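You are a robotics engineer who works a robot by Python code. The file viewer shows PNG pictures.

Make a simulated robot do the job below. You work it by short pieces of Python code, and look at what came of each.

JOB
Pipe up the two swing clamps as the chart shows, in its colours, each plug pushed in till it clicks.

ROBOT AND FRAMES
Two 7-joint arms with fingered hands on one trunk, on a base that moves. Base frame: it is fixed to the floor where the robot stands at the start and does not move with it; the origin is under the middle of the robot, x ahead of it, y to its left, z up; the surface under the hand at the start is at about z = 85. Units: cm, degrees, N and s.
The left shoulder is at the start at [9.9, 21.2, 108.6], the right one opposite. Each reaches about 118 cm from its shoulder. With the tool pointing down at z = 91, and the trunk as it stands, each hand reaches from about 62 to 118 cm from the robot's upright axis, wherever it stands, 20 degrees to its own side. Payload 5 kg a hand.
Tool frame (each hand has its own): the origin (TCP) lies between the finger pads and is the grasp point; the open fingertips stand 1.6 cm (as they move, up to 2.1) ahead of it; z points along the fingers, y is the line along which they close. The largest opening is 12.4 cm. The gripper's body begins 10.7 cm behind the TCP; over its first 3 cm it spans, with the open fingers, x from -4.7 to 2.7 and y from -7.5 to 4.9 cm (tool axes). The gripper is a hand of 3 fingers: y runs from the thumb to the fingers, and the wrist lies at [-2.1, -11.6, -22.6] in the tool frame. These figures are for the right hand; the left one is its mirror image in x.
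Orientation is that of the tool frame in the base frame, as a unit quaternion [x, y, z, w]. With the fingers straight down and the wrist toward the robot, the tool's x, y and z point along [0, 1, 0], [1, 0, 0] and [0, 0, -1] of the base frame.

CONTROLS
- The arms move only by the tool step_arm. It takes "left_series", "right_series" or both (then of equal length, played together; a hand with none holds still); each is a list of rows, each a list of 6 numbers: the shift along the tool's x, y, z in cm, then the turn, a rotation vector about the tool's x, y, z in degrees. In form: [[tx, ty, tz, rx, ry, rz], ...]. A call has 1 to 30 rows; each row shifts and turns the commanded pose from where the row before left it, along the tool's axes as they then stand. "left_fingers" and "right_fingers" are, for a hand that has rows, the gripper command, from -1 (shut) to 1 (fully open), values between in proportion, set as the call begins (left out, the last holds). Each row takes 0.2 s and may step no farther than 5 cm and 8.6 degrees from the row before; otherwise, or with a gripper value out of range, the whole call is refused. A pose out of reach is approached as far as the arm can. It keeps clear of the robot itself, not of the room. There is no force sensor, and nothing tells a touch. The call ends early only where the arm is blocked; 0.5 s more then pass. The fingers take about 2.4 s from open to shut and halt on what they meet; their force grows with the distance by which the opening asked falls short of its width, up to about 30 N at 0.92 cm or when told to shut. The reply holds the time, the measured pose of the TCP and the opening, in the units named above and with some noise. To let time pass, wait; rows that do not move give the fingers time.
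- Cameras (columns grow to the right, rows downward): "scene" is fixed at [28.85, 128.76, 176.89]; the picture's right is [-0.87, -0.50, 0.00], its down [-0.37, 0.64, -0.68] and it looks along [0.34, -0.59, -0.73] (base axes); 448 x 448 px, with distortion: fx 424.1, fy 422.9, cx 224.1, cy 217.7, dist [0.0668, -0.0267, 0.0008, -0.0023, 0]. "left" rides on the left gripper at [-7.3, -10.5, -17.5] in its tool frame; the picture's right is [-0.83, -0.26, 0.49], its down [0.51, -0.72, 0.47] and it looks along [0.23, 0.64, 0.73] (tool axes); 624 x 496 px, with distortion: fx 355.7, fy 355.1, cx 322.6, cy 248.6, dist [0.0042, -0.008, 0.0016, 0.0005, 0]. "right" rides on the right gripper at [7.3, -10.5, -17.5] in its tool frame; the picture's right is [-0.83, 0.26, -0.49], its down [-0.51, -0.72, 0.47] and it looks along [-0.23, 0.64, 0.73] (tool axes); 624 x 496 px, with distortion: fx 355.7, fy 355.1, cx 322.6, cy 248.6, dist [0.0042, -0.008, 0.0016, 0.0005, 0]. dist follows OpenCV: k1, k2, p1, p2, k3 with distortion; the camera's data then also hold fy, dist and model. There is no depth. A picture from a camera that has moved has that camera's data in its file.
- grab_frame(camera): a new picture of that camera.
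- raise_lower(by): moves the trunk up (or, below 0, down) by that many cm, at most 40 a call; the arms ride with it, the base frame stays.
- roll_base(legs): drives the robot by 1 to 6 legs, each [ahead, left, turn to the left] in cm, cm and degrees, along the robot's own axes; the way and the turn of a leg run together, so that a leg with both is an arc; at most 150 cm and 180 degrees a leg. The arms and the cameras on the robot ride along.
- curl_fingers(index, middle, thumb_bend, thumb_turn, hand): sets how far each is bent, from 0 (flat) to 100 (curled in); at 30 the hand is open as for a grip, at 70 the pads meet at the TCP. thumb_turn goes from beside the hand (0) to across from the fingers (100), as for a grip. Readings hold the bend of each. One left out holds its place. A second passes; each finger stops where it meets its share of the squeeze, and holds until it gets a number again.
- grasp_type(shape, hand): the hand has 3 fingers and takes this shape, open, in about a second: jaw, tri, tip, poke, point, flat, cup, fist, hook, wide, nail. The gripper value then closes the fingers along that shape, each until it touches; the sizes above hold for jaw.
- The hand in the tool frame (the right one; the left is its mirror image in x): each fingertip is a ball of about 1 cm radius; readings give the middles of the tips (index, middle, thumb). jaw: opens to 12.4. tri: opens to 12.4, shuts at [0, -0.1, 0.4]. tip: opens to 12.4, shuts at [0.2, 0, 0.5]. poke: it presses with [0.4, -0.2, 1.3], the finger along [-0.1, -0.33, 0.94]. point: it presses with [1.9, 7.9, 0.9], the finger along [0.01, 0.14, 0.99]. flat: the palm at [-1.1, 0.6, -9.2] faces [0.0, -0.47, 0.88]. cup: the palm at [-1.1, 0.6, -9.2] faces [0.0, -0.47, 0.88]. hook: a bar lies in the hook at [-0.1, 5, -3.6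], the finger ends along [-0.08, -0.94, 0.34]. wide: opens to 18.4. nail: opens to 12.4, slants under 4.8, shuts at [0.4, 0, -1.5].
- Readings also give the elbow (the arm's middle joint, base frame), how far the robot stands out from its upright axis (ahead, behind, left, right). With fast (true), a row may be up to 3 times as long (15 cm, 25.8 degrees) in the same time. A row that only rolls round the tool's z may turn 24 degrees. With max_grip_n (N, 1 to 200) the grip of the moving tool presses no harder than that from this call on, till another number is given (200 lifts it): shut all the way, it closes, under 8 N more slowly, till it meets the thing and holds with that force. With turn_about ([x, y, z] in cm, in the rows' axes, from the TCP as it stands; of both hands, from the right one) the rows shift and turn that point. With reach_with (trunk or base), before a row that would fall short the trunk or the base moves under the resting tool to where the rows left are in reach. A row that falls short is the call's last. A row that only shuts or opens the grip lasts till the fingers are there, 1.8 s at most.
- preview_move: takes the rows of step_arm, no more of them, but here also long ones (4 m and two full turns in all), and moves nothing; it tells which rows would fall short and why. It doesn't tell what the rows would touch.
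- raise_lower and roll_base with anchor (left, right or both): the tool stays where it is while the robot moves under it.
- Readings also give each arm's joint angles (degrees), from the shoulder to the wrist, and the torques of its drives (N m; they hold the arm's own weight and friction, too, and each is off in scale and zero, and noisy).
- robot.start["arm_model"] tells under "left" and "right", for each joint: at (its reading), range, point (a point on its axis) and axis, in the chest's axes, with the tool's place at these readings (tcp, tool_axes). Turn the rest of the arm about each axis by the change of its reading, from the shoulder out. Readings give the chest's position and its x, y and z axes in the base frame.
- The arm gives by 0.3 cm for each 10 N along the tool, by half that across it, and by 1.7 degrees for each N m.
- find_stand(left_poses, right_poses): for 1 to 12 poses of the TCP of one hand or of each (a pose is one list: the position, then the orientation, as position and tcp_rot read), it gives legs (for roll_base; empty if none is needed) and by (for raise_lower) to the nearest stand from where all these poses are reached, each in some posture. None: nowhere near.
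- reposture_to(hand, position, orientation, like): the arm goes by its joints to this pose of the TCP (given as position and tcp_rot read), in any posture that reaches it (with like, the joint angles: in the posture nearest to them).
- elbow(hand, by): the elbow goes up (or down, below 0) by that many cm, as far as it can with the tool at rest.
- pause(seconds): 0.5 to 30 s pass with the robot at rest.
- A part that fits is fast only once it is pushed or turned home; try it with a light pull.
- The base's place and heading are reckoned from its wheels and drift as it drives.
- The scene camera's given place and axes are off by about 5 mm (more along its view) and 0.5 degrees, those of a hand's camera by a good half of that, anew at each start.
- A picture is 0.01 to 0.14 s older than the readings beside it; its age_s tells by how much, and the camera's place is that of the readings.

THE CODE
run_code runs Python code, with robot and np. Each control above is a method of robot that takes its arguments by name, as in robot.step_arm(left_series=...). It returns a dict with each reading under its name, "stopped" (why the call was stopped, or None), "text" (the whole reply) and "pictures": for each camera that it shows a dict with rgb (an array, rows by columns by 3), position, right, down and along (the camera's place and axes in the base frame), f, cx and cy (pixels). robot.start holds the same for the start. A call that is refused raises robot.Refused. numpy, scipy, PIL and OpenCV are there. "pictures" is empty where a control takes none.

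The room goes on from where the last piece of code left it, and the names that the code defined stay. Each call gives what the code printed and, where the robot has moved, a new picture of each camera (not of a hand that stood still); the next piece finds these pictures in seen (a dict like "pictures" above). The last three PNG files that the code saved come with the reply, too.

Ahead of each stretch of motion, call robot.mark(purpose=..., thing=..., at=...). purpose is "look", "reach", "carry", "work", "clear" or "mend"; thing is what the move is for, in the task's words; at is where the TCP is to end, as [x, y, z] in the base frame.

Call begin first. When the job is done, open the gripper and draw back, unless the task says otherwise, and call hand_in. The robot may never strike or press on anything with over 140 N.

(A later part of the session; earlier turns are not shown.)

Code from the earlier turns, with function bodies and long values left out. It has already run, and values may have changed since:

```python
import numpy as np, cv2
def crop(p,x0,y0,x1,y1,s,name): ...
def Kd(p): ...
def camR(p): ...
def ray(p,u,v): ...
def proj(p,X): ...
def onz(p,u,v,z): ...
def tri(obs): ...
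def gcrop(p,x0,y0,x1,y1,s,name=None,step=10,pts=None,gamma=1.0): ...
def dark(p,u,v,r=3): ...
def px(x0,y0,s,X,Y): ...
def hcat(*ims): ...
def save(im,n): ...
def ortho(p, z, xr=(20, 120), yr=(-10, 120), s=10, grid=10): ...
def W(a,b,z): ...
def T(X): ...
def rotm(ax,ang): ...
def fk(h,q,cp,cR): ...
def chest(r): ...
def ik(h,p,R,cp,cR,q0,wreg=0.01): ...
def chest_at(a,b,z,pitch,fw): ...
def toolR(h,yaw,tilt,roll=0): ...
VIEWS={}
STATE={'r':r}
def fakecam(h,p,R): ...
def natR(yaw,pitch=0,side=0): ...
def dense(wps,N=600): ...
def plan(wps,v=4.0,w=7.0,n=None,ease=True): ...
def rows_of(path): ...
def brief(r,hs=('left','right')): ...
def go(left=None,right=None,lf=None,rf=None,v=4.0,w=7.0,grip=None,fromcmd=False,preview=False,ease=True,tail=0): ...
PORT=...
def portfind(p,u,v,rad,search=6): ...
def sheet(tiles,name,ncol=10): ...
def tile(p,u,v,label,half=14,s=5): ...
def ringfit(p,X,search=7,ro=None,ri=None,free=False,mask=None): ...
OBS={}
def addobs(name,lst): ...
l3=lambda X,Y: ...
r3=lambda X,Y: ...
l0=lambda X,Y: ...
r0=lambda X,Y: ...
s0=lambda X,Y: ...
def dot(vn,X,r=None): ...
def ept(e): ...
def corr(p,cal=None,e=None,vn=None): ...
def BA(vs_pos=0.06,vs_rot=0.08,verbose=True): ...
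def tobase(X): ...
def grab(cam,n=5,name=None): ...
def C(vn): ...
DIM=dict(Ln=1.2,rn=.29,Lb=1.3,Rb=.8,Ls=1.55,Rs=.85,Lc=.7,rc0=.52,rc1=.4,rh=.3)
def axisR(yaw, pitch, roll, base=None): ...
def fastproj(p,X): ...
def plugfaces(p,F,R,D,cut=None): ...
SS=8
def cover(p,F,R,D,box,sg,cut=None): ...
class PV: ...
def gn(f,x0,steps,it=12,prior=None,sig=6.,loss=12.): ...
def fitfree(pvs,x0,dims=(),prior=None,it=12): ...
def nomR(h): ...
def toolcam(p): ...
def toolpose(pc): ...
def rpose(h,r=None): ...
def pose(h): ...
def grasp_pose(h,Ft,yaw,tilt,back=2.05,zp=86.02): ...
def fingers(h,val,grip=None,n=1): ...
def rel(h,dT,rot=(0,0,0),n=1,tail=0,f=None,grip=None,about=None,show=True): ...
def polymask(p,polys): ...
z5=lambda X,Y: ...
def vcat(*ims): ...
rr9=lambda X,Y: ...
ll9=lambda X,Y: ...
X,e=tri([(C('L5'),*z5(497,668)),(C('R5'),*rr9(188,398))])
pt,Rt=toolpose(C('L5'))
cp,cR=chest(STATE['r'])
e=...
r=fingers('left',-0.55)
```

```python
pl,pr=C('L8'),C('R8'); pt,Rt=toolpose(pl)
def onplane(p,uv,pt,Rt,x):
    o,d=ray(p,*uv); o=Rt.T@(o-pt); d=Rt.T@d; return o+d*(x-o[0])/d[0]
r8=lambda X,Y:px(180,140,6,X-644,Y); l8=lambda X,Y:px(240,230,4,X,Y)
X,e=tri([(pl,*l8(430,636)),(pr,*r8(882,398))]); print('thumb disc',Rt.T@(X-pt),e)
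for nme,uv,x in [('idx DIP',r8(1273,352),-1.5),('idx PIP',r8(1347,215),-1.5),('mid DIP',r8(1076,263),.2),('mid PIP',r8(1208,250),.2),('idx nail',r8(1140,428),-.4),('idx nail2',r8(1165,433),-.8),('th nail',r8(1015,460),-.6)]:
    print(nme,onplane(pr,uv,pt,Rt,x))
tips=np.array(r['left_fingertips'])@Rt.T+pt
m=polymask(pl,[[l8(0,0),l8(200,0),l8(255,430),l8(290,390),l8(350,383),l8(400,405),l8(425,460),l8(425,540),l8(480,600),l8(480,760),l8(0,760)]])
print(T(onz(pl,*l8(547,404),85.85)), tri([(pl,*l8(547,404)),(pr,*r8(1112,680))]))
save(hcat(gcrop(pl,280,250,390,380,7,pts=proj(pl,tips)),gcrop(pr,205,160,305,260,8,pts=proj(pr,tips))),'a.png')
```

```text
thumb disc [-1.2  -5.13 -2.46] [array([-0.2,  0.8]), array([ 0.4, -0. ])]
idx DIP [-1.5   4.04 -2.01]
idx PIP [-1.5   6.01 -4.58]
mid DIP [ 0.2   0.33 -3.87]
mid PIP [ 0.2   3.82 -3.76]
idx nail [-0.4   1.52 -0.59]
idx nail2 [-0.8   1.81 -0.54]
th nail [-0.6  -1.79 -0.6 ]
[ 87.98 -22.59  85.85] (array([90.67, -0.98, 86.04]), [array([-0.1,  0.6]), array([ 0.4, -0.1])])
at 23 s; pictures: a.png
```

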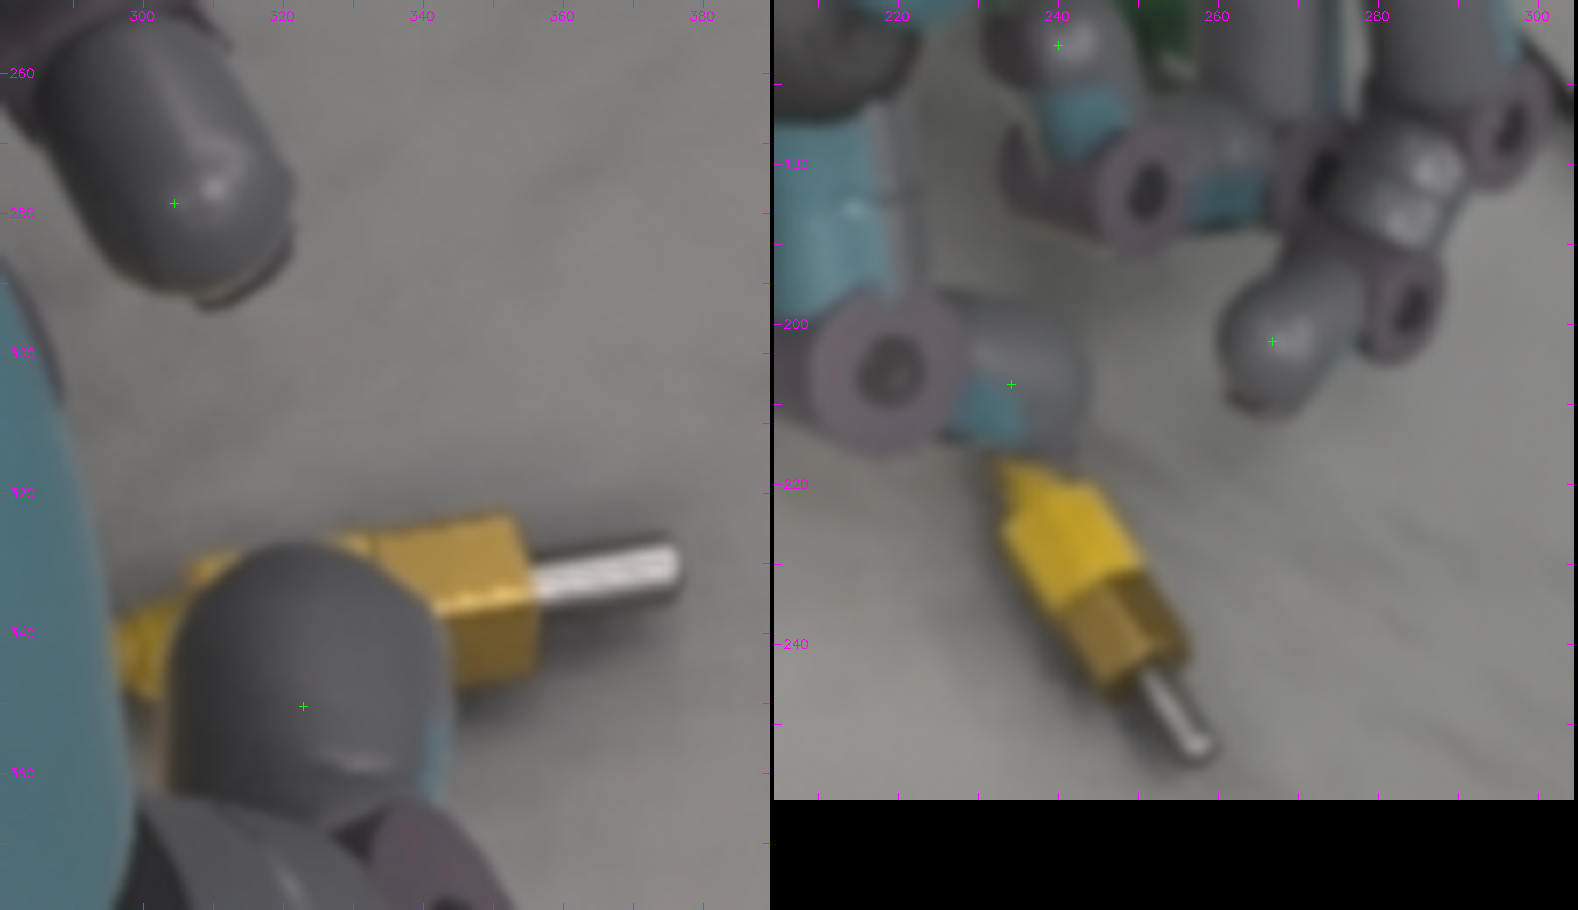

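```python
PINCH={'left':np.array([-.35,-.07,-1.57]),'right':np.array([.35,-.07,-1.57])}
pg,Rg=grasp_pose('left',(88.0,-21.0),-89.7,30,back=2.1,zp=86.22); print(T(pg))
r=go(left=[(pg+W(0,0,1.2),Rg),(pg,Rg)],v=1.2,tail=1)
brief(r,['left']); grab('left',6,'L9'); grab('right',6,'R9')
def tipsW(h):
    pt,Rt=pose(h); return np.array(STATE['r'][h+'_fingertips'])[[0,2]]@Rt.T+pt
print(T(tipsW('left')))
save(hcat(gcrop(C('L9'),270,250,390,380,6),gcrop(C('R9'),205,180,305,270,8)),'a.png')
```

```text
[ 88.06 -19.38  84.69]
left 6 rows; off [0.09 0.06 0.18] [0.14 0.05 0.34]
t 24.0 stopped None base [7.98, -10.22, 13.0]
  left T [ 88.04 -19.39  84.77] w 2.85 tips [[-0.37, 2.4, -1.52], [1.28, -0.41, -5.77], [-0.28, -2.54, -1.61]] q [50.8, 13.8, -41.3, 77.0, 30.7, -52.6, 47.5] elb [ 40.  18. 100.]
[[ 90.55 -18.86  86.37]
 [ 85.6  -18.79  86.4 ]]
at 24 s; pictures: scene, left, a.png
```

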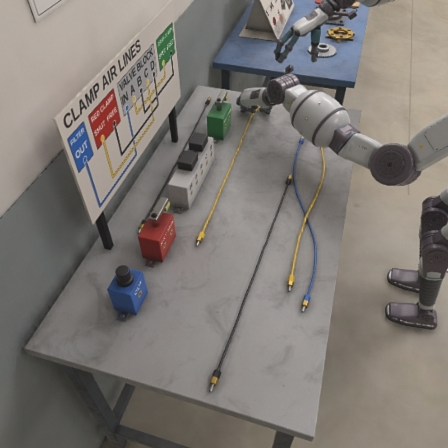

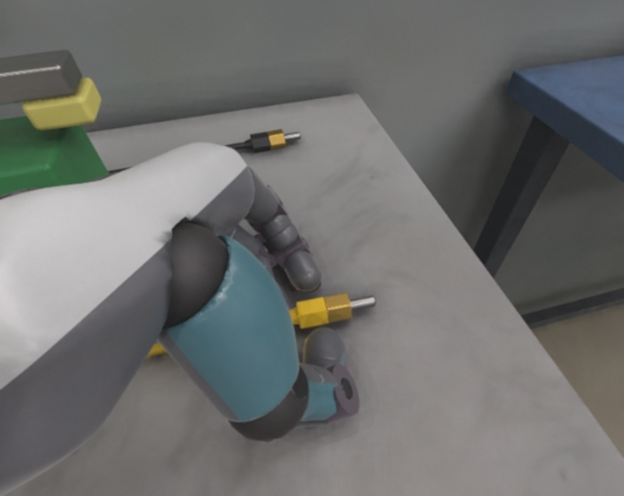

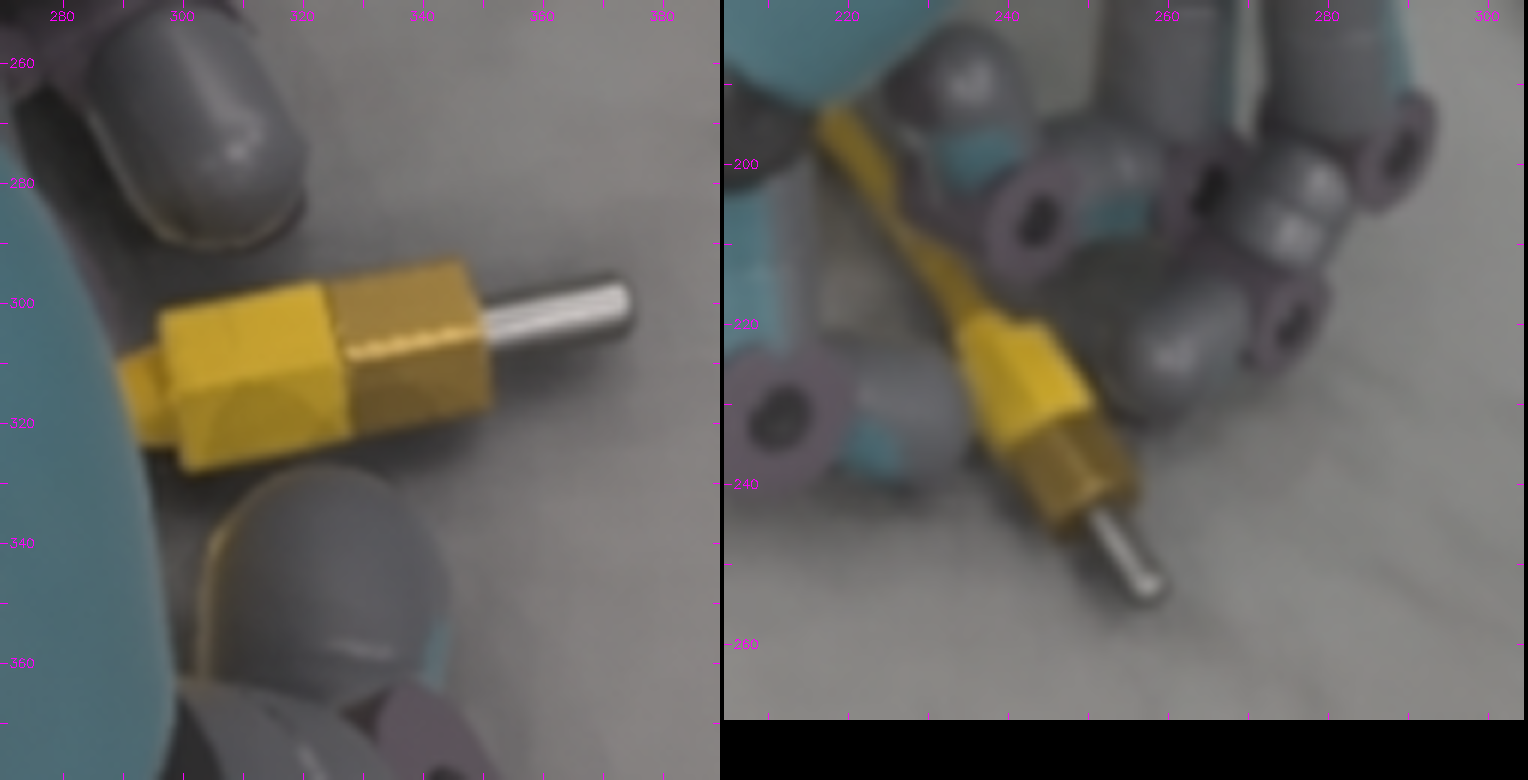

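```python
r=fingers('left',-1,grip=5); print(r['left_bend'],T(tipsW('left')))
grab('left',6,'L10'); grab('right',6,'R10')
save(hcat(gcrop(C('L10'),270,250,390,380,6),gcrop(C('R10'),205,180,305,270,8)),'a.png')
```

```text
t 25.7 stopped None base [7.98, -10.22, 13.0]
  left T [ 88.03 -19.37  84.8 ] w 0.78 tips [[-0.59, 1.24, -1.41], [1.31, -0.48, -6.39], [-0.27, -1.83, -1.63]] q [50.8, 13.8, -41.3, 77.0, 30.6, -52.6, 47.6] elb [ 40.  18. 100.]
[74.0, 97.0, 50.0, 100.0] [[ 89.37 -19.09  86.42]
 [ 86.29 -18.74  86.45]]
at 26 s; pictures: scene, left, a.png
```

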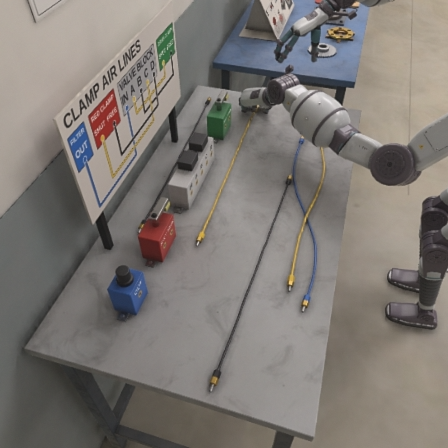

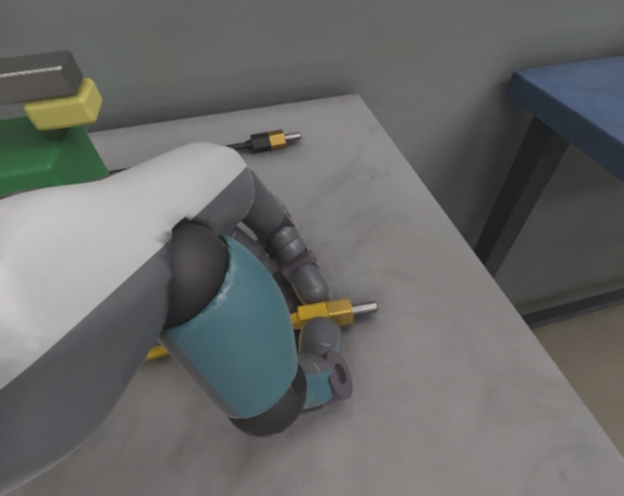

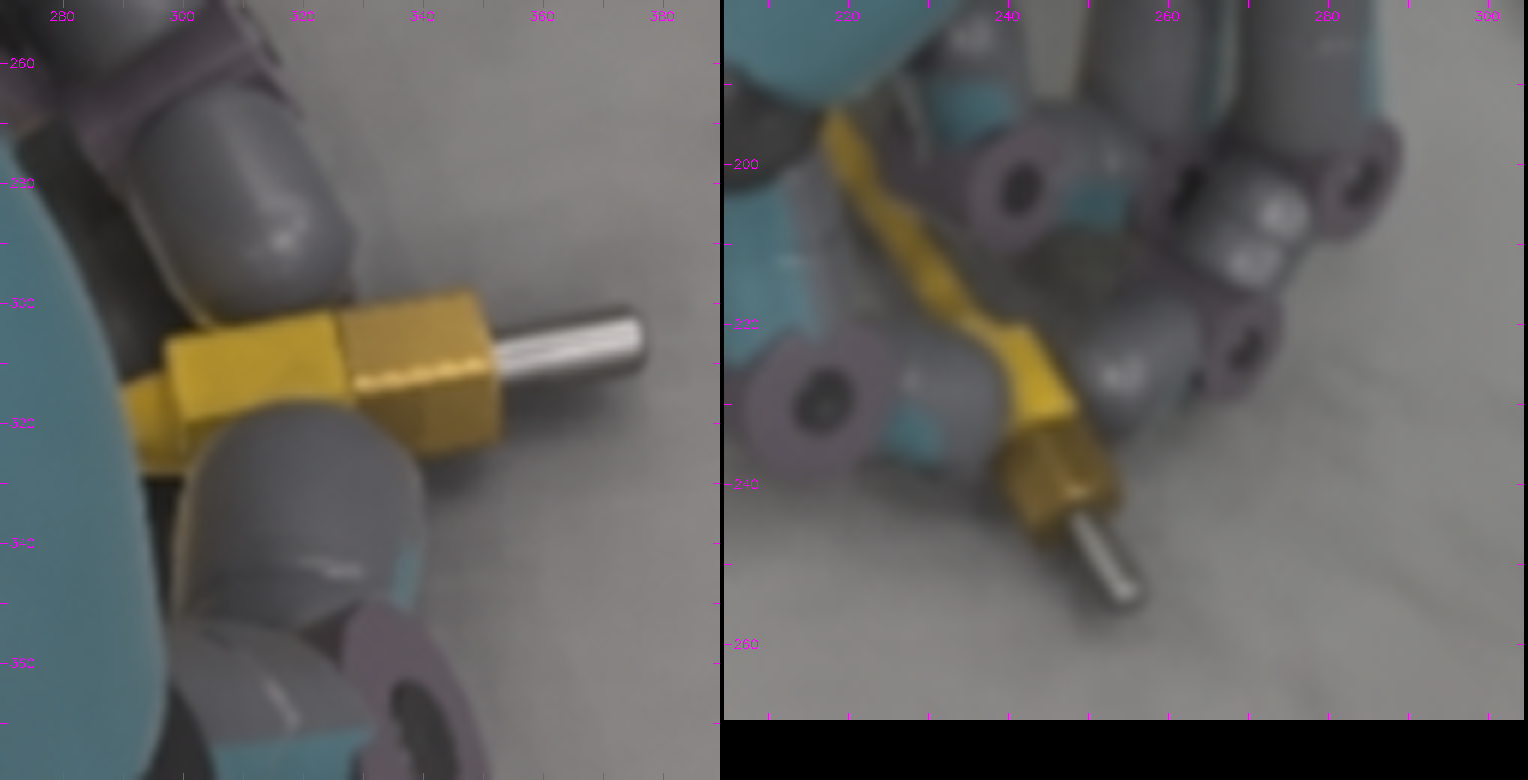

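```python
robot.mark(purpose='carry',thing='yellow plug to SHUT of the green clamp',at=tobase(W(91,-.5,88.3)))
r=rel('left',(0,0,2.4),n=3,tail=1)
grab('left',6,'L11'); grab('right',6,'R11')
save(hcat(gcrop(C('L11'),270,250,390,380,6),gcrop(C('R11'),205,170,305,260,8)),'a.png')
```

```text
t 26.7 None moved [-0.05  0.04  2.12] turn [-0.02 -0.06  0.01] now [ 88.08 -19.25  87.02] w 0.7 tips [-0.59, 1.24, -1.41] [-0.13, -1.79, -1.59]
at 27 s; pictures: scene, left, a.png
```

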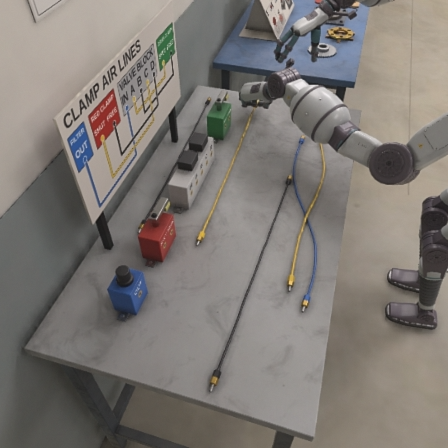

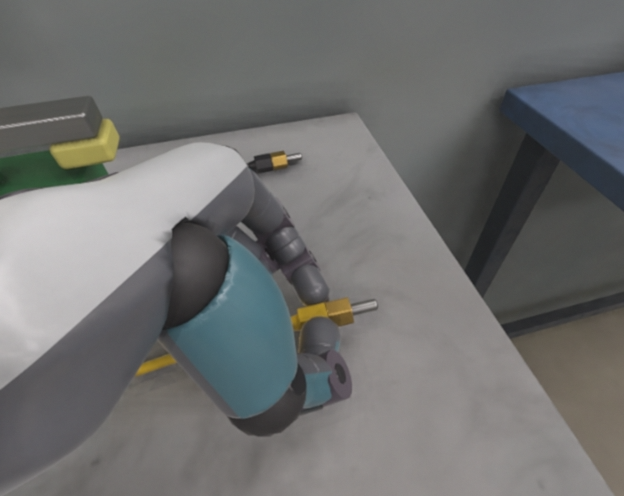

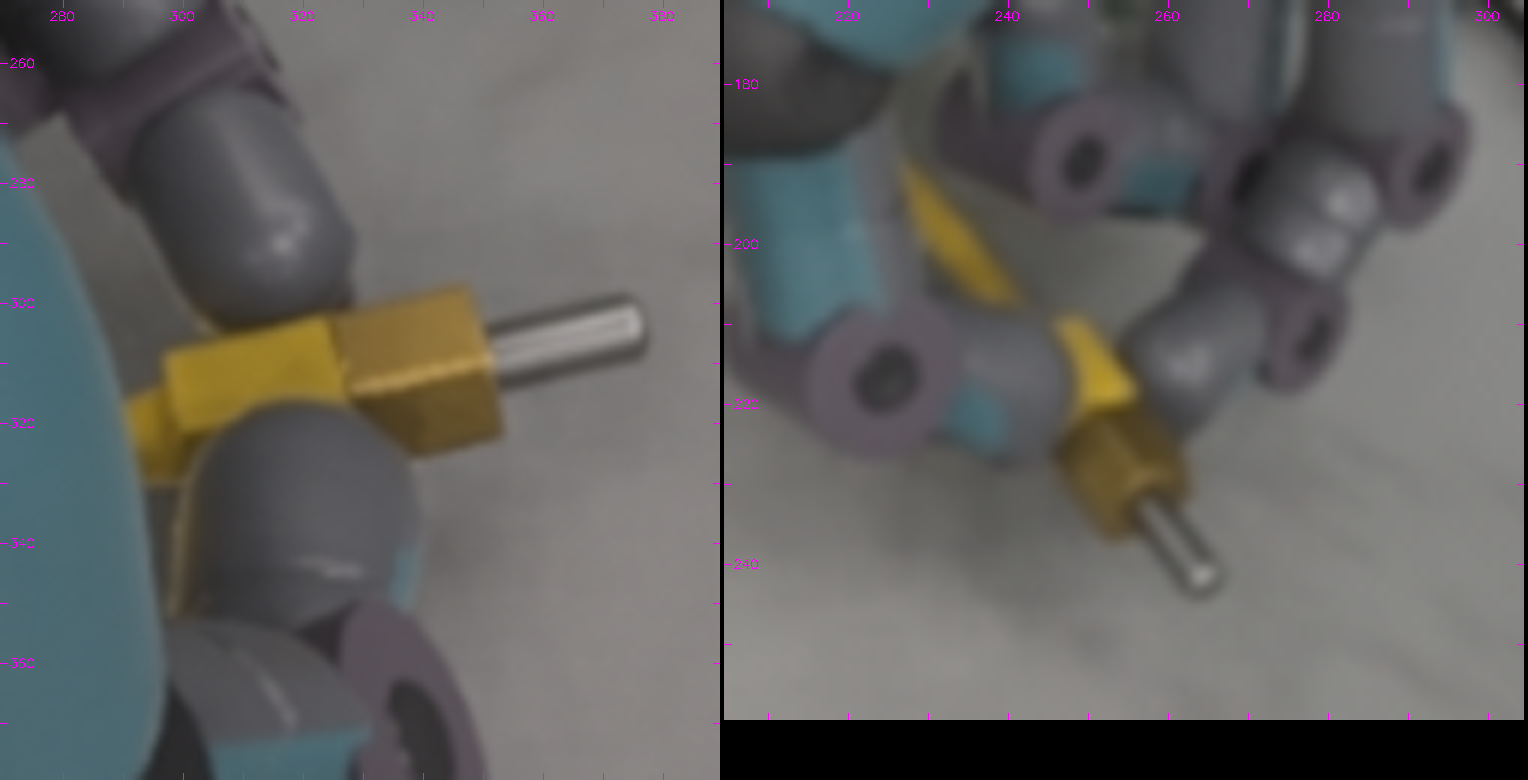

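```python
r=fingers('left',-1,grip=16,n=3); print(r['left_bend'],T(tipsW('left')))
grab('left',6,'L12'); grab('right',6,'R12')
save(hcat(gcrop(C('L12'),270,250,390,380,6),gcrop(C('R12'),205,170,305,260,8)),'a.png')
```

```text
t 27.4 stopped None base [7.98, -10.22, 13.0]
  left T [ 88.11 -19.45  87.08] w 0.71 tips [[-0.59, 1.24, -1.41], [1.41, -0.32, -6.97], [-0.35, -1.83, -1.53]] q [51.5, 14.1, -40.8, 78.9, 30.8, -54.9, 48.1] elb [ 40.  18. 100.]
[74.0, 100.0, 50.0, 100.0] [[ 89.34 -19.04  88.52]
 [ 86.27 -18.81  88.5 ]]
at 27 s; pictures: scene, a.png
```

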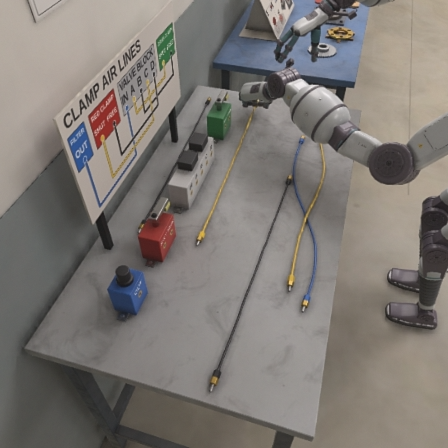

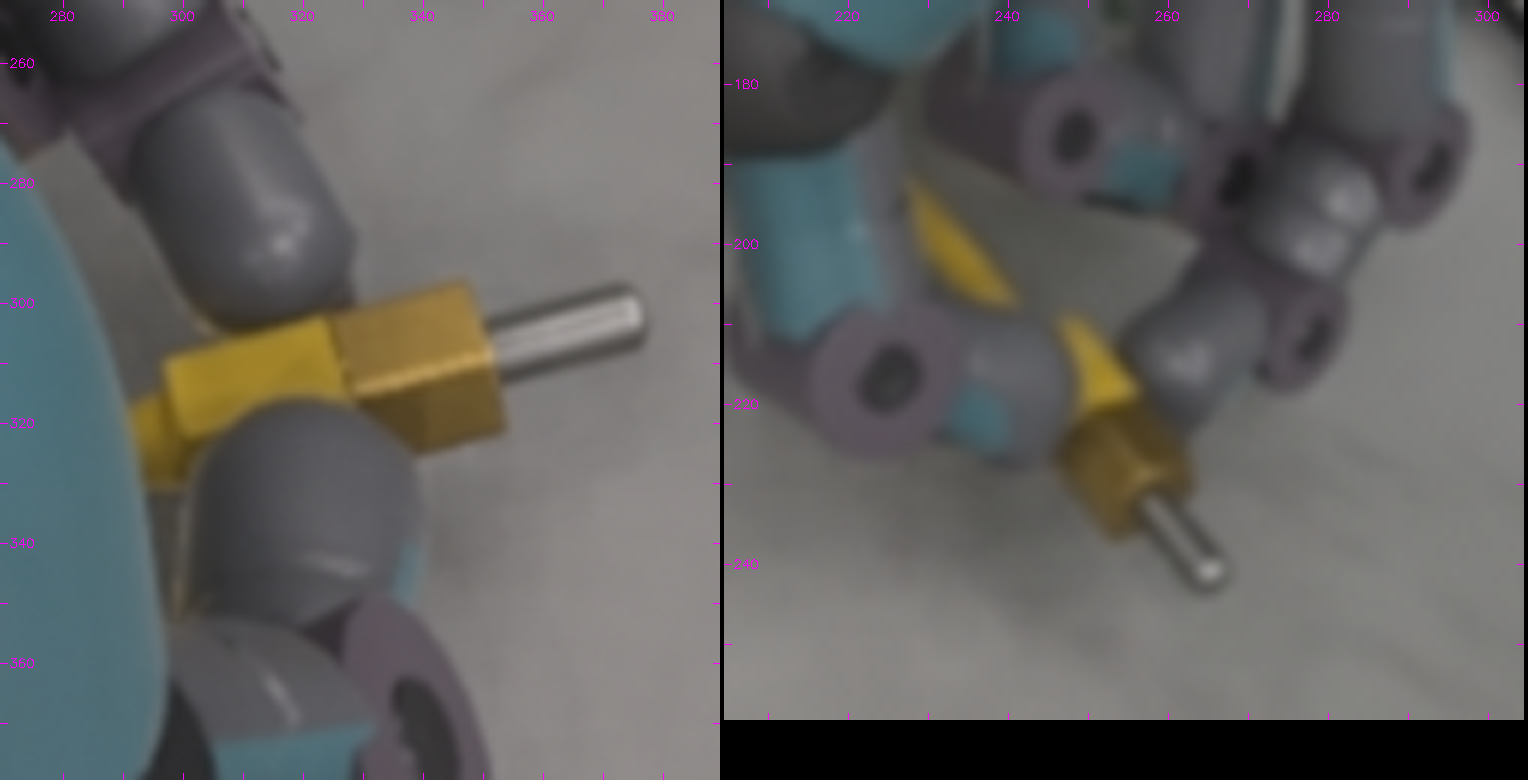

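```python
def plugfaces(p,F,R,D,cut=None):
    ax=R[:,0]; o=p['position']
    v=o-F; v=v-(v@ax)*ax; v/=np.linalg.norm(v); Rv=np.array([ax,v,np.cross(ax,v)]).T
    Ln=D['Ln'] if cut is None else max(min(D['Ln'],cut),.1); s1=-D['Lb']; s2=s1-D['Ls']; s3=s2-D['Lc']
    hexa=np.radians(np.ravel([[60*j-3.5,60*j+3.5] for j in range(6)])); k6=np.cos(np.radians(30))/np.cos(np.radians(26.5))
    cyl=np.radians([-90,-58,-36,-16,16,36,58,90,130,180,230]); sym=[0,1,2,3,2,1,0,0,0,0,0]
    ch=0.1 if cut is None or cut>=D['Ln'] else 0.0
    parts=[(0,Ln-ch,D['rn'],D['rn'],cyl,Rv,sym),(s1,0,D['Rb']*k6,D['Rb']*k6,hexa,R,range(12)),(s2,s1,D['Rs']*k6,D['Rs']*k6,hexa,R,range(12)),(s3,s2,D['rc1'],D['rc0'],cyl,Rv,range(11)),(s3-1.2,s3,D['rh'],D['rh'],cyl,Rv,range(11))]
    if ch: parts.append((Ln-ch,Ln,D['rn'],D['rn']-.07,cyl,Rv,sym))
    so=(o-F)@ax; order=sorted(range(len(parts)),key=lambda i:-max(parts[i][0]-so,so-parts[i][1]))
    out=[]
    for i in order:
        a,b,ra,rb,an,Q,lb=parts[i]; n=len(an); e=np.outer(np.cos(an),Q[:,1])+np.outer(np.sin(an),Q[:,2])
        A=F+a*ax+ra*e; B=F+b*ax+rb*e; uA=fastproj(p,A); uB=fastproj(p,B)
        vis=(np.cross(np.roll(A,-1,0)-A,B-A)*(o-A)).sum(1)>0
        for j in range(n):
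            k=(j+1)%n
            if vis[j]: out.append((1+i*14+lb[j],np.array([uA[j],uA[k],uB[k],uB[j]])))
        if so<a and i in(1,2): out.append((1+i*14+12,uA))
        if so>b and i in(1,2,5): out.append((1+i*14+13,uB))
    return out
def cover(p,F,R,D,box,sg,cut=None):
    x0,y0,w,h=box; lab=np.zeros((h*SS,w*SS),np.uint8)
    fs=plugfaces(p,F,R,D,cut)
    for l,uv in fs: cv2.fillConvexPoly(lab,np.round(((uv-[x0,y0]+.5)*SS-.5)*16).astype(np.int32),int(l),cv2.LINE_8,4)
    out={}
    for l in sorted({l for l,uv in fs}):
        m=cv2.resize(cv2.compare(lab,int(l),cv2.CMP_EQ),(w*2,h*2),interpolation=cv2.INTER_AREA).astype(np.float32)/255
        out[l]=cv2.resize(cv2.GaussianBlur(m,(0,0),sg*2),(w,h),interpolation=cv2.INTER_AREA)
    return out
def fingermask(p,tipsw,own,Rt):
    m=np.ones(p['rgb'].shape[:2],np.uint8)
    for X,rad,sgn in zip(tipsw,(.92,1.12),(1,-1)):
        for k in np.linspace(0,2.6,8):
            Y=X+Rt@np.array([0,sgn*.95,-.3])*k; uv=fastproj(p,Y); rr=p['f']*(rad+.1*k)/((Y-p['position'])@p['along'])+1.3
            cv2.circle(m,(int(uv[0]*16),int(uv[1]*16)),int(rr*16),0,-1,cv2.LINE_8,4)
    if own:
        poly=np.array([[0,150],[265,265],[282,290],[293,315],[299,345],[299,496],[0,496]])
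        if p['cam']=='right': poly[:,0]=645-poly[:,0]
        cv2.fillPoly(m,[poly.astype(np.int32)],0)
    return m.astype(bool)
def shifted(p,d): q=dict(p); q['cx']=p['cx']+d[0]; q['cy']=p['cy']+d[1]; return q
def fit2(pvs,x0,prior,it=12):
    base=[pv.p for pv in pvs]
    def f(x):
        out=[]
        for i,pv in enumerate(pvs):
            if i>0: pv.p=shifted(base[i],x[4+2*i:6+2*i])
            out.append(pv.res(W(*x[:3]),axisR(*x[3:6]),DIM))
        return np.concatenate(out)
    o=gn(f,[*x0[:6]]+[0,0]*(len(pvs)-1),[.02,.02,.02,.7,.7,2]+[.25,.25]*(len(pvs)-1),prior=prior,it=it,sig=14); f(o[0]); return o
# sizes from the closest clear view
p9=C('L9'); pt,Rt=toolpose(p9); tw=np.array(VIEWS['L9']['r']['left_fingertips'])[[0,2]]@Rt.T+pt
F9=T(onz(p9,350,305,86.0)); x=np.array([*F9,-89.5,0,5]); pv=PV(p9,W(*x[:3]),axisR(*x[3:]),mask=fingermask(p9,tw,True,Rt),pad=3.5)
o=fitfree([pv],x,('Ln','Lb','Ls','Rb','Rs','rn'),prior=lambda x:np.array([(x[2]-86.0)/.001,x[4]/.2]),it=20); print(o); x9=o[0]
DIM.update(zip(('Ln','Lb','Ls','Rb','Rs','rn'),x9[6:])); ims=[pv.show(W(*x9[:3]),axisR(*x9[3:6]),k=4)]
pl,pr=C('L12'),C('R12'); pt,Rt=toolpose(pl); tw=np.array(r['left_fingertips'])[[0,2]]@Rt.T+pt
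x=np.array([*T(onz(pl,351,307,88.3)),-85,3,5])
pvs=[PV(pl,W(*x[:3]),axisR(*x[3:]),mask=fingermask(pl,tw,True,Rt),pad=3.5),PV(pr,W(*x[:3]),axisR(*x[3:]),mask=fingermask(pr,tw,False,Rt),pad=3.5,smin=-2)]
o=fit2(pvs,x,lambda x:x[6:]/.7,it=20); print(o); x=o[0]
ims+=[pv.show(W(*x[:3]),axisR(*x[3:6]),k=k) for pv,k in zip(pvs,(4,7))]; save(vcat(*ims),'a.png')
print('tips rel F',(tw-W(*x[:3]))@axisR(x[3],x[4],0))
```

```text
(array([ 88.15, -20.92,  86.  , -91.86,  -0.87,   1.73,   1.63,   1.38,   1.53,   0.83,   0.87,   0.28]), np.float64(3112.8432458250736), array([0.  , 0.  , 0.  , 0.09, 0.14, 0.13, 0.01, 0.  , 0.01, 0.01, 0.01, 0.  ]), np.float64(4.439807988613525))
(array([ 87.75, -20.85,  88.28, -91.24,   4.71,   2.79,   1.39,   1.02]), np.float64(707.447301838099), array([0.01, 0.01, 0.02, 0.29, 0.42, 0.43, 0.11, 0.18]), np.float64(5.402019215736679))
tips rel F [[-1.82  1.55  0.39]
 [-1.99 -1.52  0.39]]
at 27 s; pictures: a.png
```

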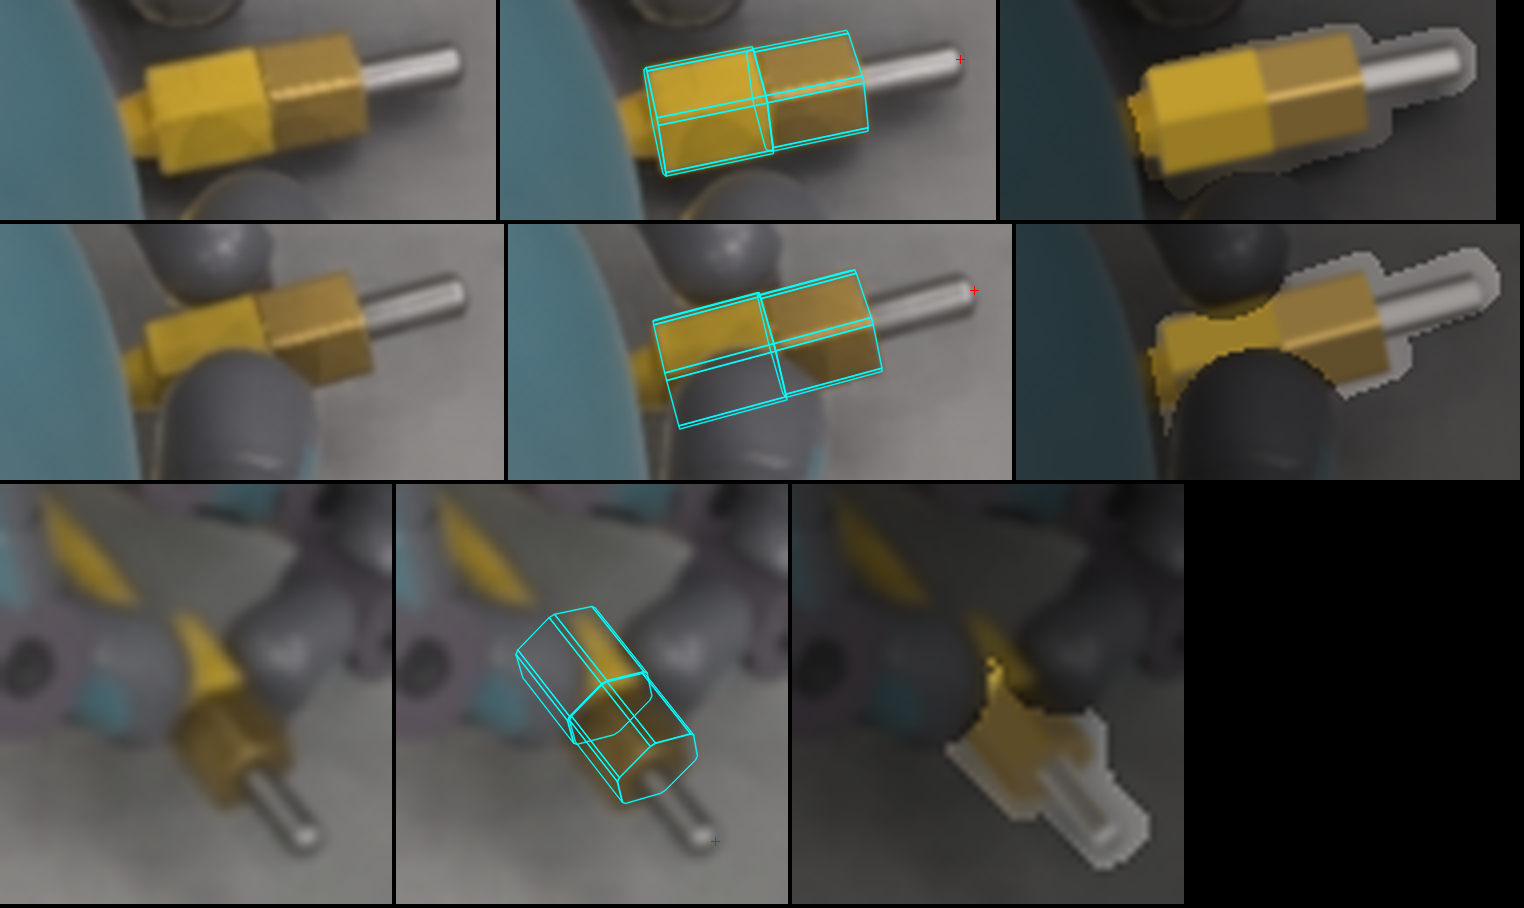

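```python
DIM.update(Ln=1.52,rn=.29,Lb=1.38,Rb=.82,Ls=1.55,Rs=.86)
_pf=plugfaces
def plugfaces(p,F,R,D,cut=None):
    return [((1 if 71<=l<=82 else l),uv) for l,uv in _pf(p,F,R,D,cut)]   # the chamfer is as dark as the nipple's rim
def pvres(s,F,R,D,img=False):
    c=cover(s.p,F,R,D,s.box,s.sg,s.cut); ls=list(c); A=np.array([x[s.m] for x in c.values()]).T
    B=np.c_[A,s.bg*(1-A.sum(1))[:,None]]; mu=s.y.mean(0); n=B.shape[1]
    Q=[];t=[]
    def eq(w,d,val=None):
        if all(l in ls for l in d):
            q=np.zeros(n)
            for l,k in d.items(): q[ls.index(l)]=k*w
            Q.append(q); t.append(np.zeros(3) if val is None else w*(np.array(val)-mu))
    eq(2.,{1:1},(72,70,66)); eq(1.,{2:1},(125,122,118)); eq(1.,{3:1,4:-1}); eq(.5,{3:1},(170,167,163))
    for b in (15,29):
        for j in range(0,12,2):
            nb=[l for l in (b+(j+1)%12,b+(j-1)%12) if l in ls]
            if nb: eq(.5 if (b==15 and len(nb)==2) else 2.,{b+j:1,**{l:-1/len(nb) for l in nb}})
        for j in range(1,12,2): eq(.25,{b+j:1,b+(j+2)%12:-1})
    for b in (43,57):
        for j in range(10): eq(1.,{b+j:1,b+j+1:-1})
    Q=np.array(Q);t=np.array(t)
    co=np.linalg.solve(B.T@B+Q.T@Q+.02*np.eye(n),B.T@(s.y-mu)+Q.T@t); e=B@co+mu-s.y
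    if img:
        x0,y0,w,h=s.box; a=s.p['rgb'][y0:y0+h,x0:x0+w].copy(); b=a//2; b[s.m]=np.clip(e+s.y,0,255); return a,b
    M=np.array([[.5,.2,.1],[.6,-.0,-.2],[.3,-.3,.1]])
    return np.r_[(e@M).ravel(),np.sqrt(((Q@co-t)**2).sum()/16+1e-9)*np.ones(16)*.6]
PV.res=pvres
def gridstart(pv,x,rng=2.5,st=.5):
    base=pv.p; best=None
    for du in np.arange(-rng,rng+.01,st):
        for dv in np.arange(-rng,rng+.01,st):
            pv.p=shifted(base,(du,dv)); c=(pv.res(W(*x[:3]),axisR(*x[3:6]),DIM)**2).sum()
            if best is None or c<best[0]: best=(c,du,dv)
    pv.p=base; return np.array(best[1:])
x=np.array([87.75,-20.85,88.28,-91.2,4.7,2.8])
pvs=[PV(pl,W(*x[:3]),axisR(*x[3:]),mask=fingermask(pl,tw,True,Rt),pad=3.5),PV(pr,W(*x[:3]),axisR(*x[3:]),mask=fingermask(pr,tw,False,Rt),pad=3.5,smin=-2)]
d=gridstart(pvs[1],x); print(d); pvs[1].p=shifted(pr,d)
o=fit2(pvs,x,lambda x:(x[6:]+d)/.7,it=20); print(o); x=o[0]
save(vcat(*[pv.show(W(*x[:3]),axisR(*x[3:6]),k=k) for pv,k in zip(pvs,(4,7))]),'a.png')
print('tips rel F',(tw-W(*x[:3]))@axisR(x[3],x[4],0))
```

```text
[0.  1.5]
(array([ 87.68, -20.92,  88.39, -94.77,  10.6 ,   3.35,  -0.29,   0.4 ]), np.float64(833.7781929917911), array([0.02, 0.01, 0.03, 0.18, 0.25, 0.44, 0.12, 0.21]), np.float64(6.0621598178099125))
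tips rel F [[-1.95  1.5   0.5 ]
 [-1.93 -1.59  0.48]]
at 27 s; pictures: a.png
```

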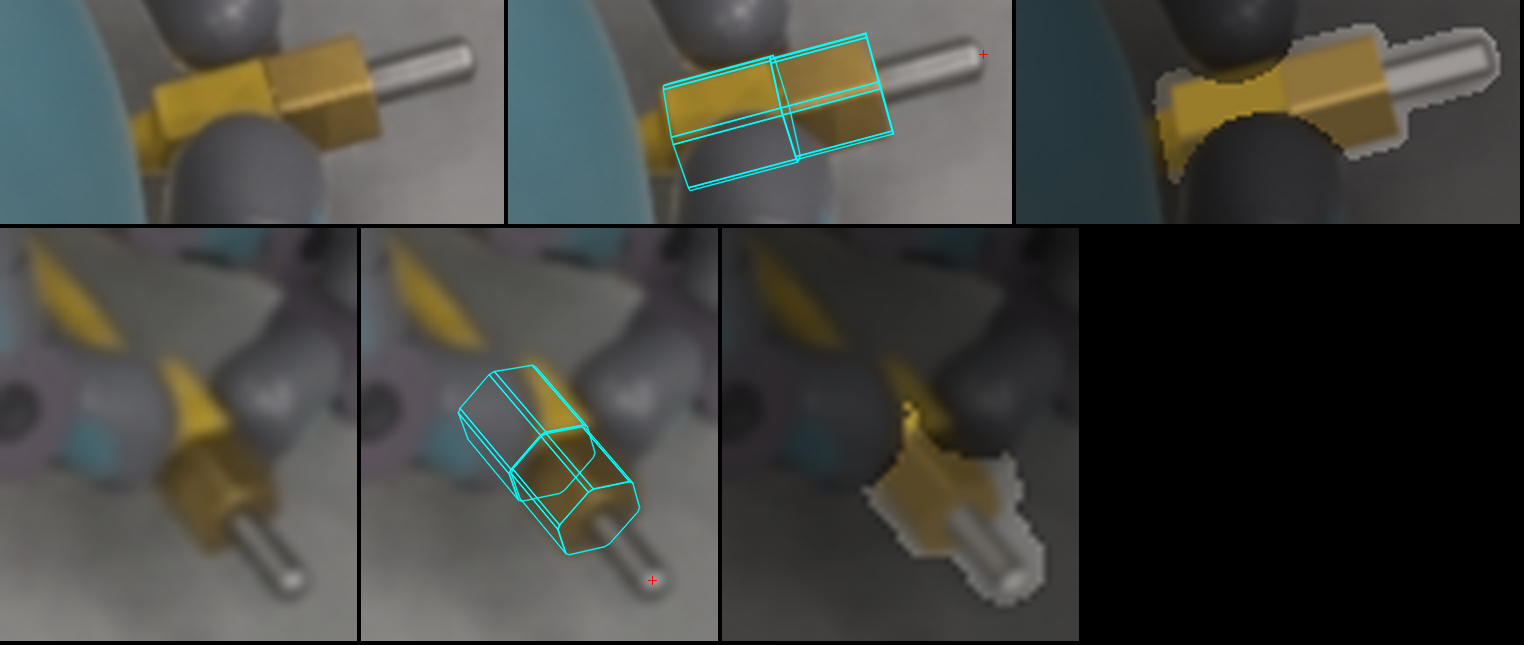

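```python
def inhand(x,pt,Rt): return dict(f=Rt.T@(W(*x[:3])-pt),R=Rt.T@axisR(*x[3:6]))
def tool_for(G,Ft,yaw=0,pitch=0,roll=0):
    # tool pose that puts the plug's brass front at Ft with this direction; the pinch line level (roll turns about the plug)
    u=G['R'][:,0]; y=np.array([0,1.,0]); y=y-(y@u)*u; y/=np.linalg.norm(y); z=np.cross(u,y)
    if z[2]>0: y,z=-y,-z      # z is 'up' of the plug
    R=axisR(yaw,pitch,roll)@np.array([u,y,z]).T.T
    return W(*Ft)-R@G['f'],R
G=inhand([87.72,-20.9,88.33,-92.5,7.5,3],pt,Rt); print(G)
gs=T(PORT['GS'])
wps=[tool_for(G,(85,-18,91),-70),tool_for(G,(80,-9.5,92),-32),tool_for(G,(82.5,-1.5,90.5),-4),tool_for(G,(gs[0]-6.5,gs[1],gs[2]),0)]
for w in wps: print(T(w[0]),T(w[1][:,2]),T(w[1][:,1]))
go(left=wps,v=2.5,w=6,preview=True)
r=go(left=wps,v=2.5,w=6,tail=1); brief(r,['left'])
grab('left',6,'L13'); grab('right',6,'R13')
save(hcat(gcrop(C('L13'),270,220,470,400,4),gcrop(C('R13'),130,50,270,170,6)),'a.png')
```

```text
{'f': array([-2.09, -0.4 , -0.33]), 'R': array([[-0.92, -0.07, -0.38],
       [-0.06,  1.  , -0.04],
       [ 0.38, -0.02, -0.92]])}
[ 84.66 -16.18  89.9 ] [ 0.15 -0.35 -0.92] [0.92 0.39 0.  ]
[78.61 -8.27 90.9 ] [ 0.33 -0.18 -0.92] [0.48 0.88 0.  ]
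[80.7  -1.07 89.4 ] [ 0.38 -0.01 -0.92] [0.01 1.   0.  ]
[86.11 -0.18 88.27] [ 0.38  0.02 -0.92] [-0.06  1.    0.  ]
20 rows every row is in reach
left fingertips at the last pose, as now bent (base frame): [[83.4, 21.4, 89.9], [80.2, 18.7, 94.2], [83.9, 18.4, 90.0]]
left 21 rows; off [ 0.02 -0.04  0.26] [-0.05 -0.17 -0.13]
t 32.1 stopped None base [7.98, -10.22, 13.0]
  left T [86.08 -0.24 88.51] w 0.53 tips [[-0.7, 1.05, -1.33], [1.3, -0.25, -7.09], [-0.3, -1.68, -1.56]] q [49.6, 4.1, -32.8, 78.8, -22.1, -109.1, 119.4] elb [39. 10. 99.]
at 32 s; pictures: scene, left, a.png
```

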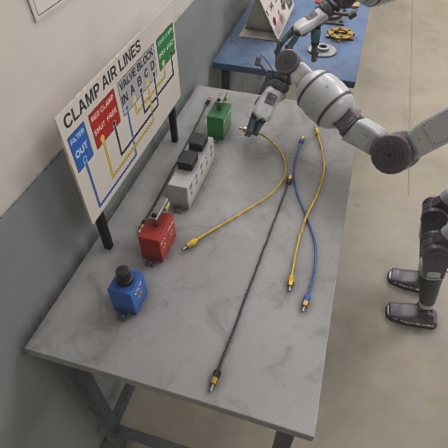

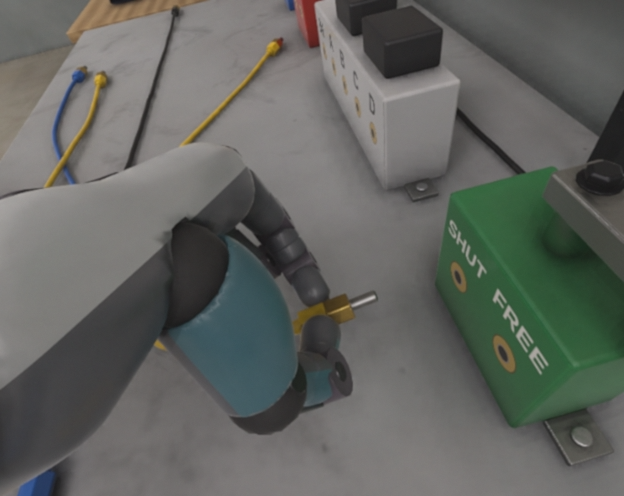

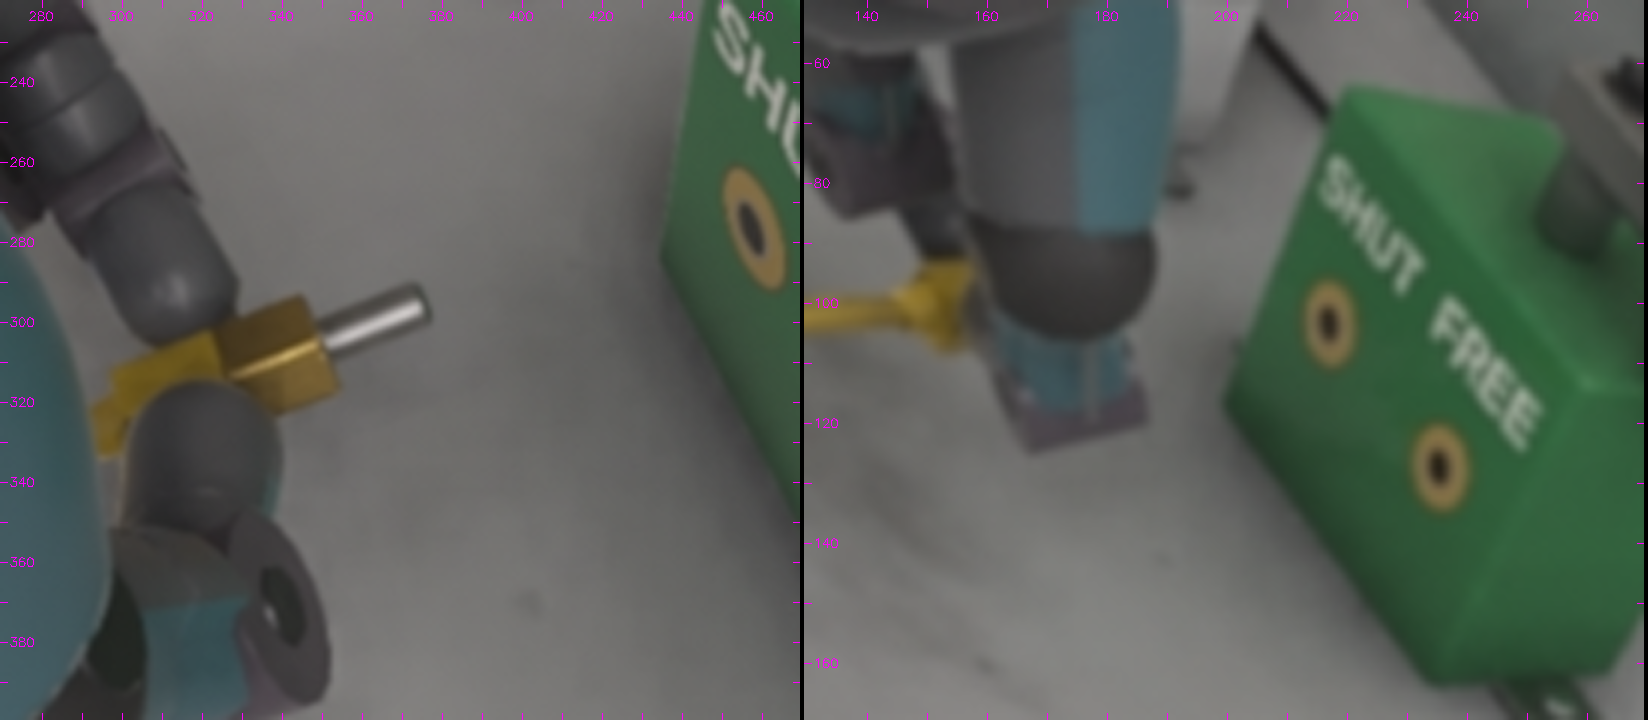

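```python
def addports(vn,keys=None,thr=.9,search=5,show=True):
    p=C(vn); tl=[]
    for k in (keys or PORT):
        f=ringfit(p,PORT[k],search)
        if f and f[1]>thr:
            OBS[(vn,k)]=f[0]; tl.append(tile(p,*f[0],f'{k} {f[1]:.2f}',half=18,s=4))
            if show: print(vn,k,'%.3f'%f[1],f[0]-proj(p,PORT[k]))
    return tl
tl=addports('L13',['IN','A','B','C','D','GS','GF'])
BA()
grab('scene',8,'S13')
save(vcat(hcat(*tl),hcat(gcrop(C('L13'),285,270,390,345,8),gcrop(VIEWS['S13'],230,110,280,150,14))),'a.png')
```

```text
L13 A 0.943 [-0.11 -0.96]
L13 B 0.943 [-0.15 -1.08]
L13 C 0.938 [-0.17 -1.1 ]
L13 D 0.946 [-0.27 -1.81]
L0 rms 0.16 max 0.57 g_bl [ 0.06 -0.04 -0.02 -0.03 -0.03 -0.  ]
L1 rms 0.02 max 0.04 IN [-0.04  0.03 -0.    0.11  0.1   0.  ]
L13 rms 0.09 max 0.20 C [-0.   -0.02 -0.01  0.01  0.01 -0.02]
L2 rms 0.02 max 0.05 IN [-0.01 -0.    0.02 -0.01 -0.   -0.04]
L3 rms 0.28 max 0.79 g_bl [ 0.    0.02  0.01 -0.01 -0.03  0.06]
R0 rms 0.35 max 1.21 g_tr [-0.01 -0.01 -0.03 -0.05  0.05  0.02]
R1 rms 0.03 max 0.05 B [-0.    0.02 -0.    0.07  0.01 -0.01]
R2 rms 0.03 max 0.07 D [-0.02 -0.01 -0.   -0.02  0.04 -0.  ]
R3 rms 0.19 max 0.63 g_tr [ 0.02  0.01  0.05  0.07 -0.05 -0.02]
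S0 rms 0.11 max 0.23 GF None
cost 26.176770910559792 142
left [-0.13  0.12 -0.02 -0.06 -0.1   0.64] [0.12 0.12 0.12 0.11 0.1  0.1 ]
right [ 0.13  0.06 -0.06 -0.17 -0.01  0.06] [0.15 0.13 0.13 0.11 0.12 0.1 ]
scene [-0.3   0.47 -0.16 -0.13 -0.37 -0.3 ] [0.5  0.46 0.48 0.19 0.23 0.28]
{0: array([-0.24,  0.02,  0.13]), 1: array([0., 0., 0.])}
A [94.38 30.02 89.36] [0.11 0.1  0.17]
B [94.38 25.23 89.36] [0.1  0.1  0.17]
C [94.38 20.43 89.36] [0.1  0.1  0.17]
D [94.38 15.63 89.37] [0.09 0.1  0.17]
F [94.33 71.26 89.36] [0.23 0.21 0.17]
GF [94.4  -5.18 89.36] [0.09 0.1  0.16]
GS [94.4  -0.37 89.36] [0.09 0.1  0.17]
IN [94.38 34.82 89.36] [0.11 0.11 0.17]
RF [94.38 50.82 89.37] [0.14 0.13 0.17]
RS [94.38 55.63 89.36] [0.15 0.13 0.17]
g_bl [94.56  2.06 85.06] [0.11 0.11 0.18]
g_br [94.57 -7.65 85.03] [0.11 0.11 0.18]
g_tl [94.56  2.08 93.78] [0.1  0.1  0.17]
g_tr [94.67 -7.68 93.7 ] [0.1  0.11 0.17]
y1tip [ 88.39 -22.5   85.73] [0.12 0.11 0.18]
at 32 s; pictures: a.png
```

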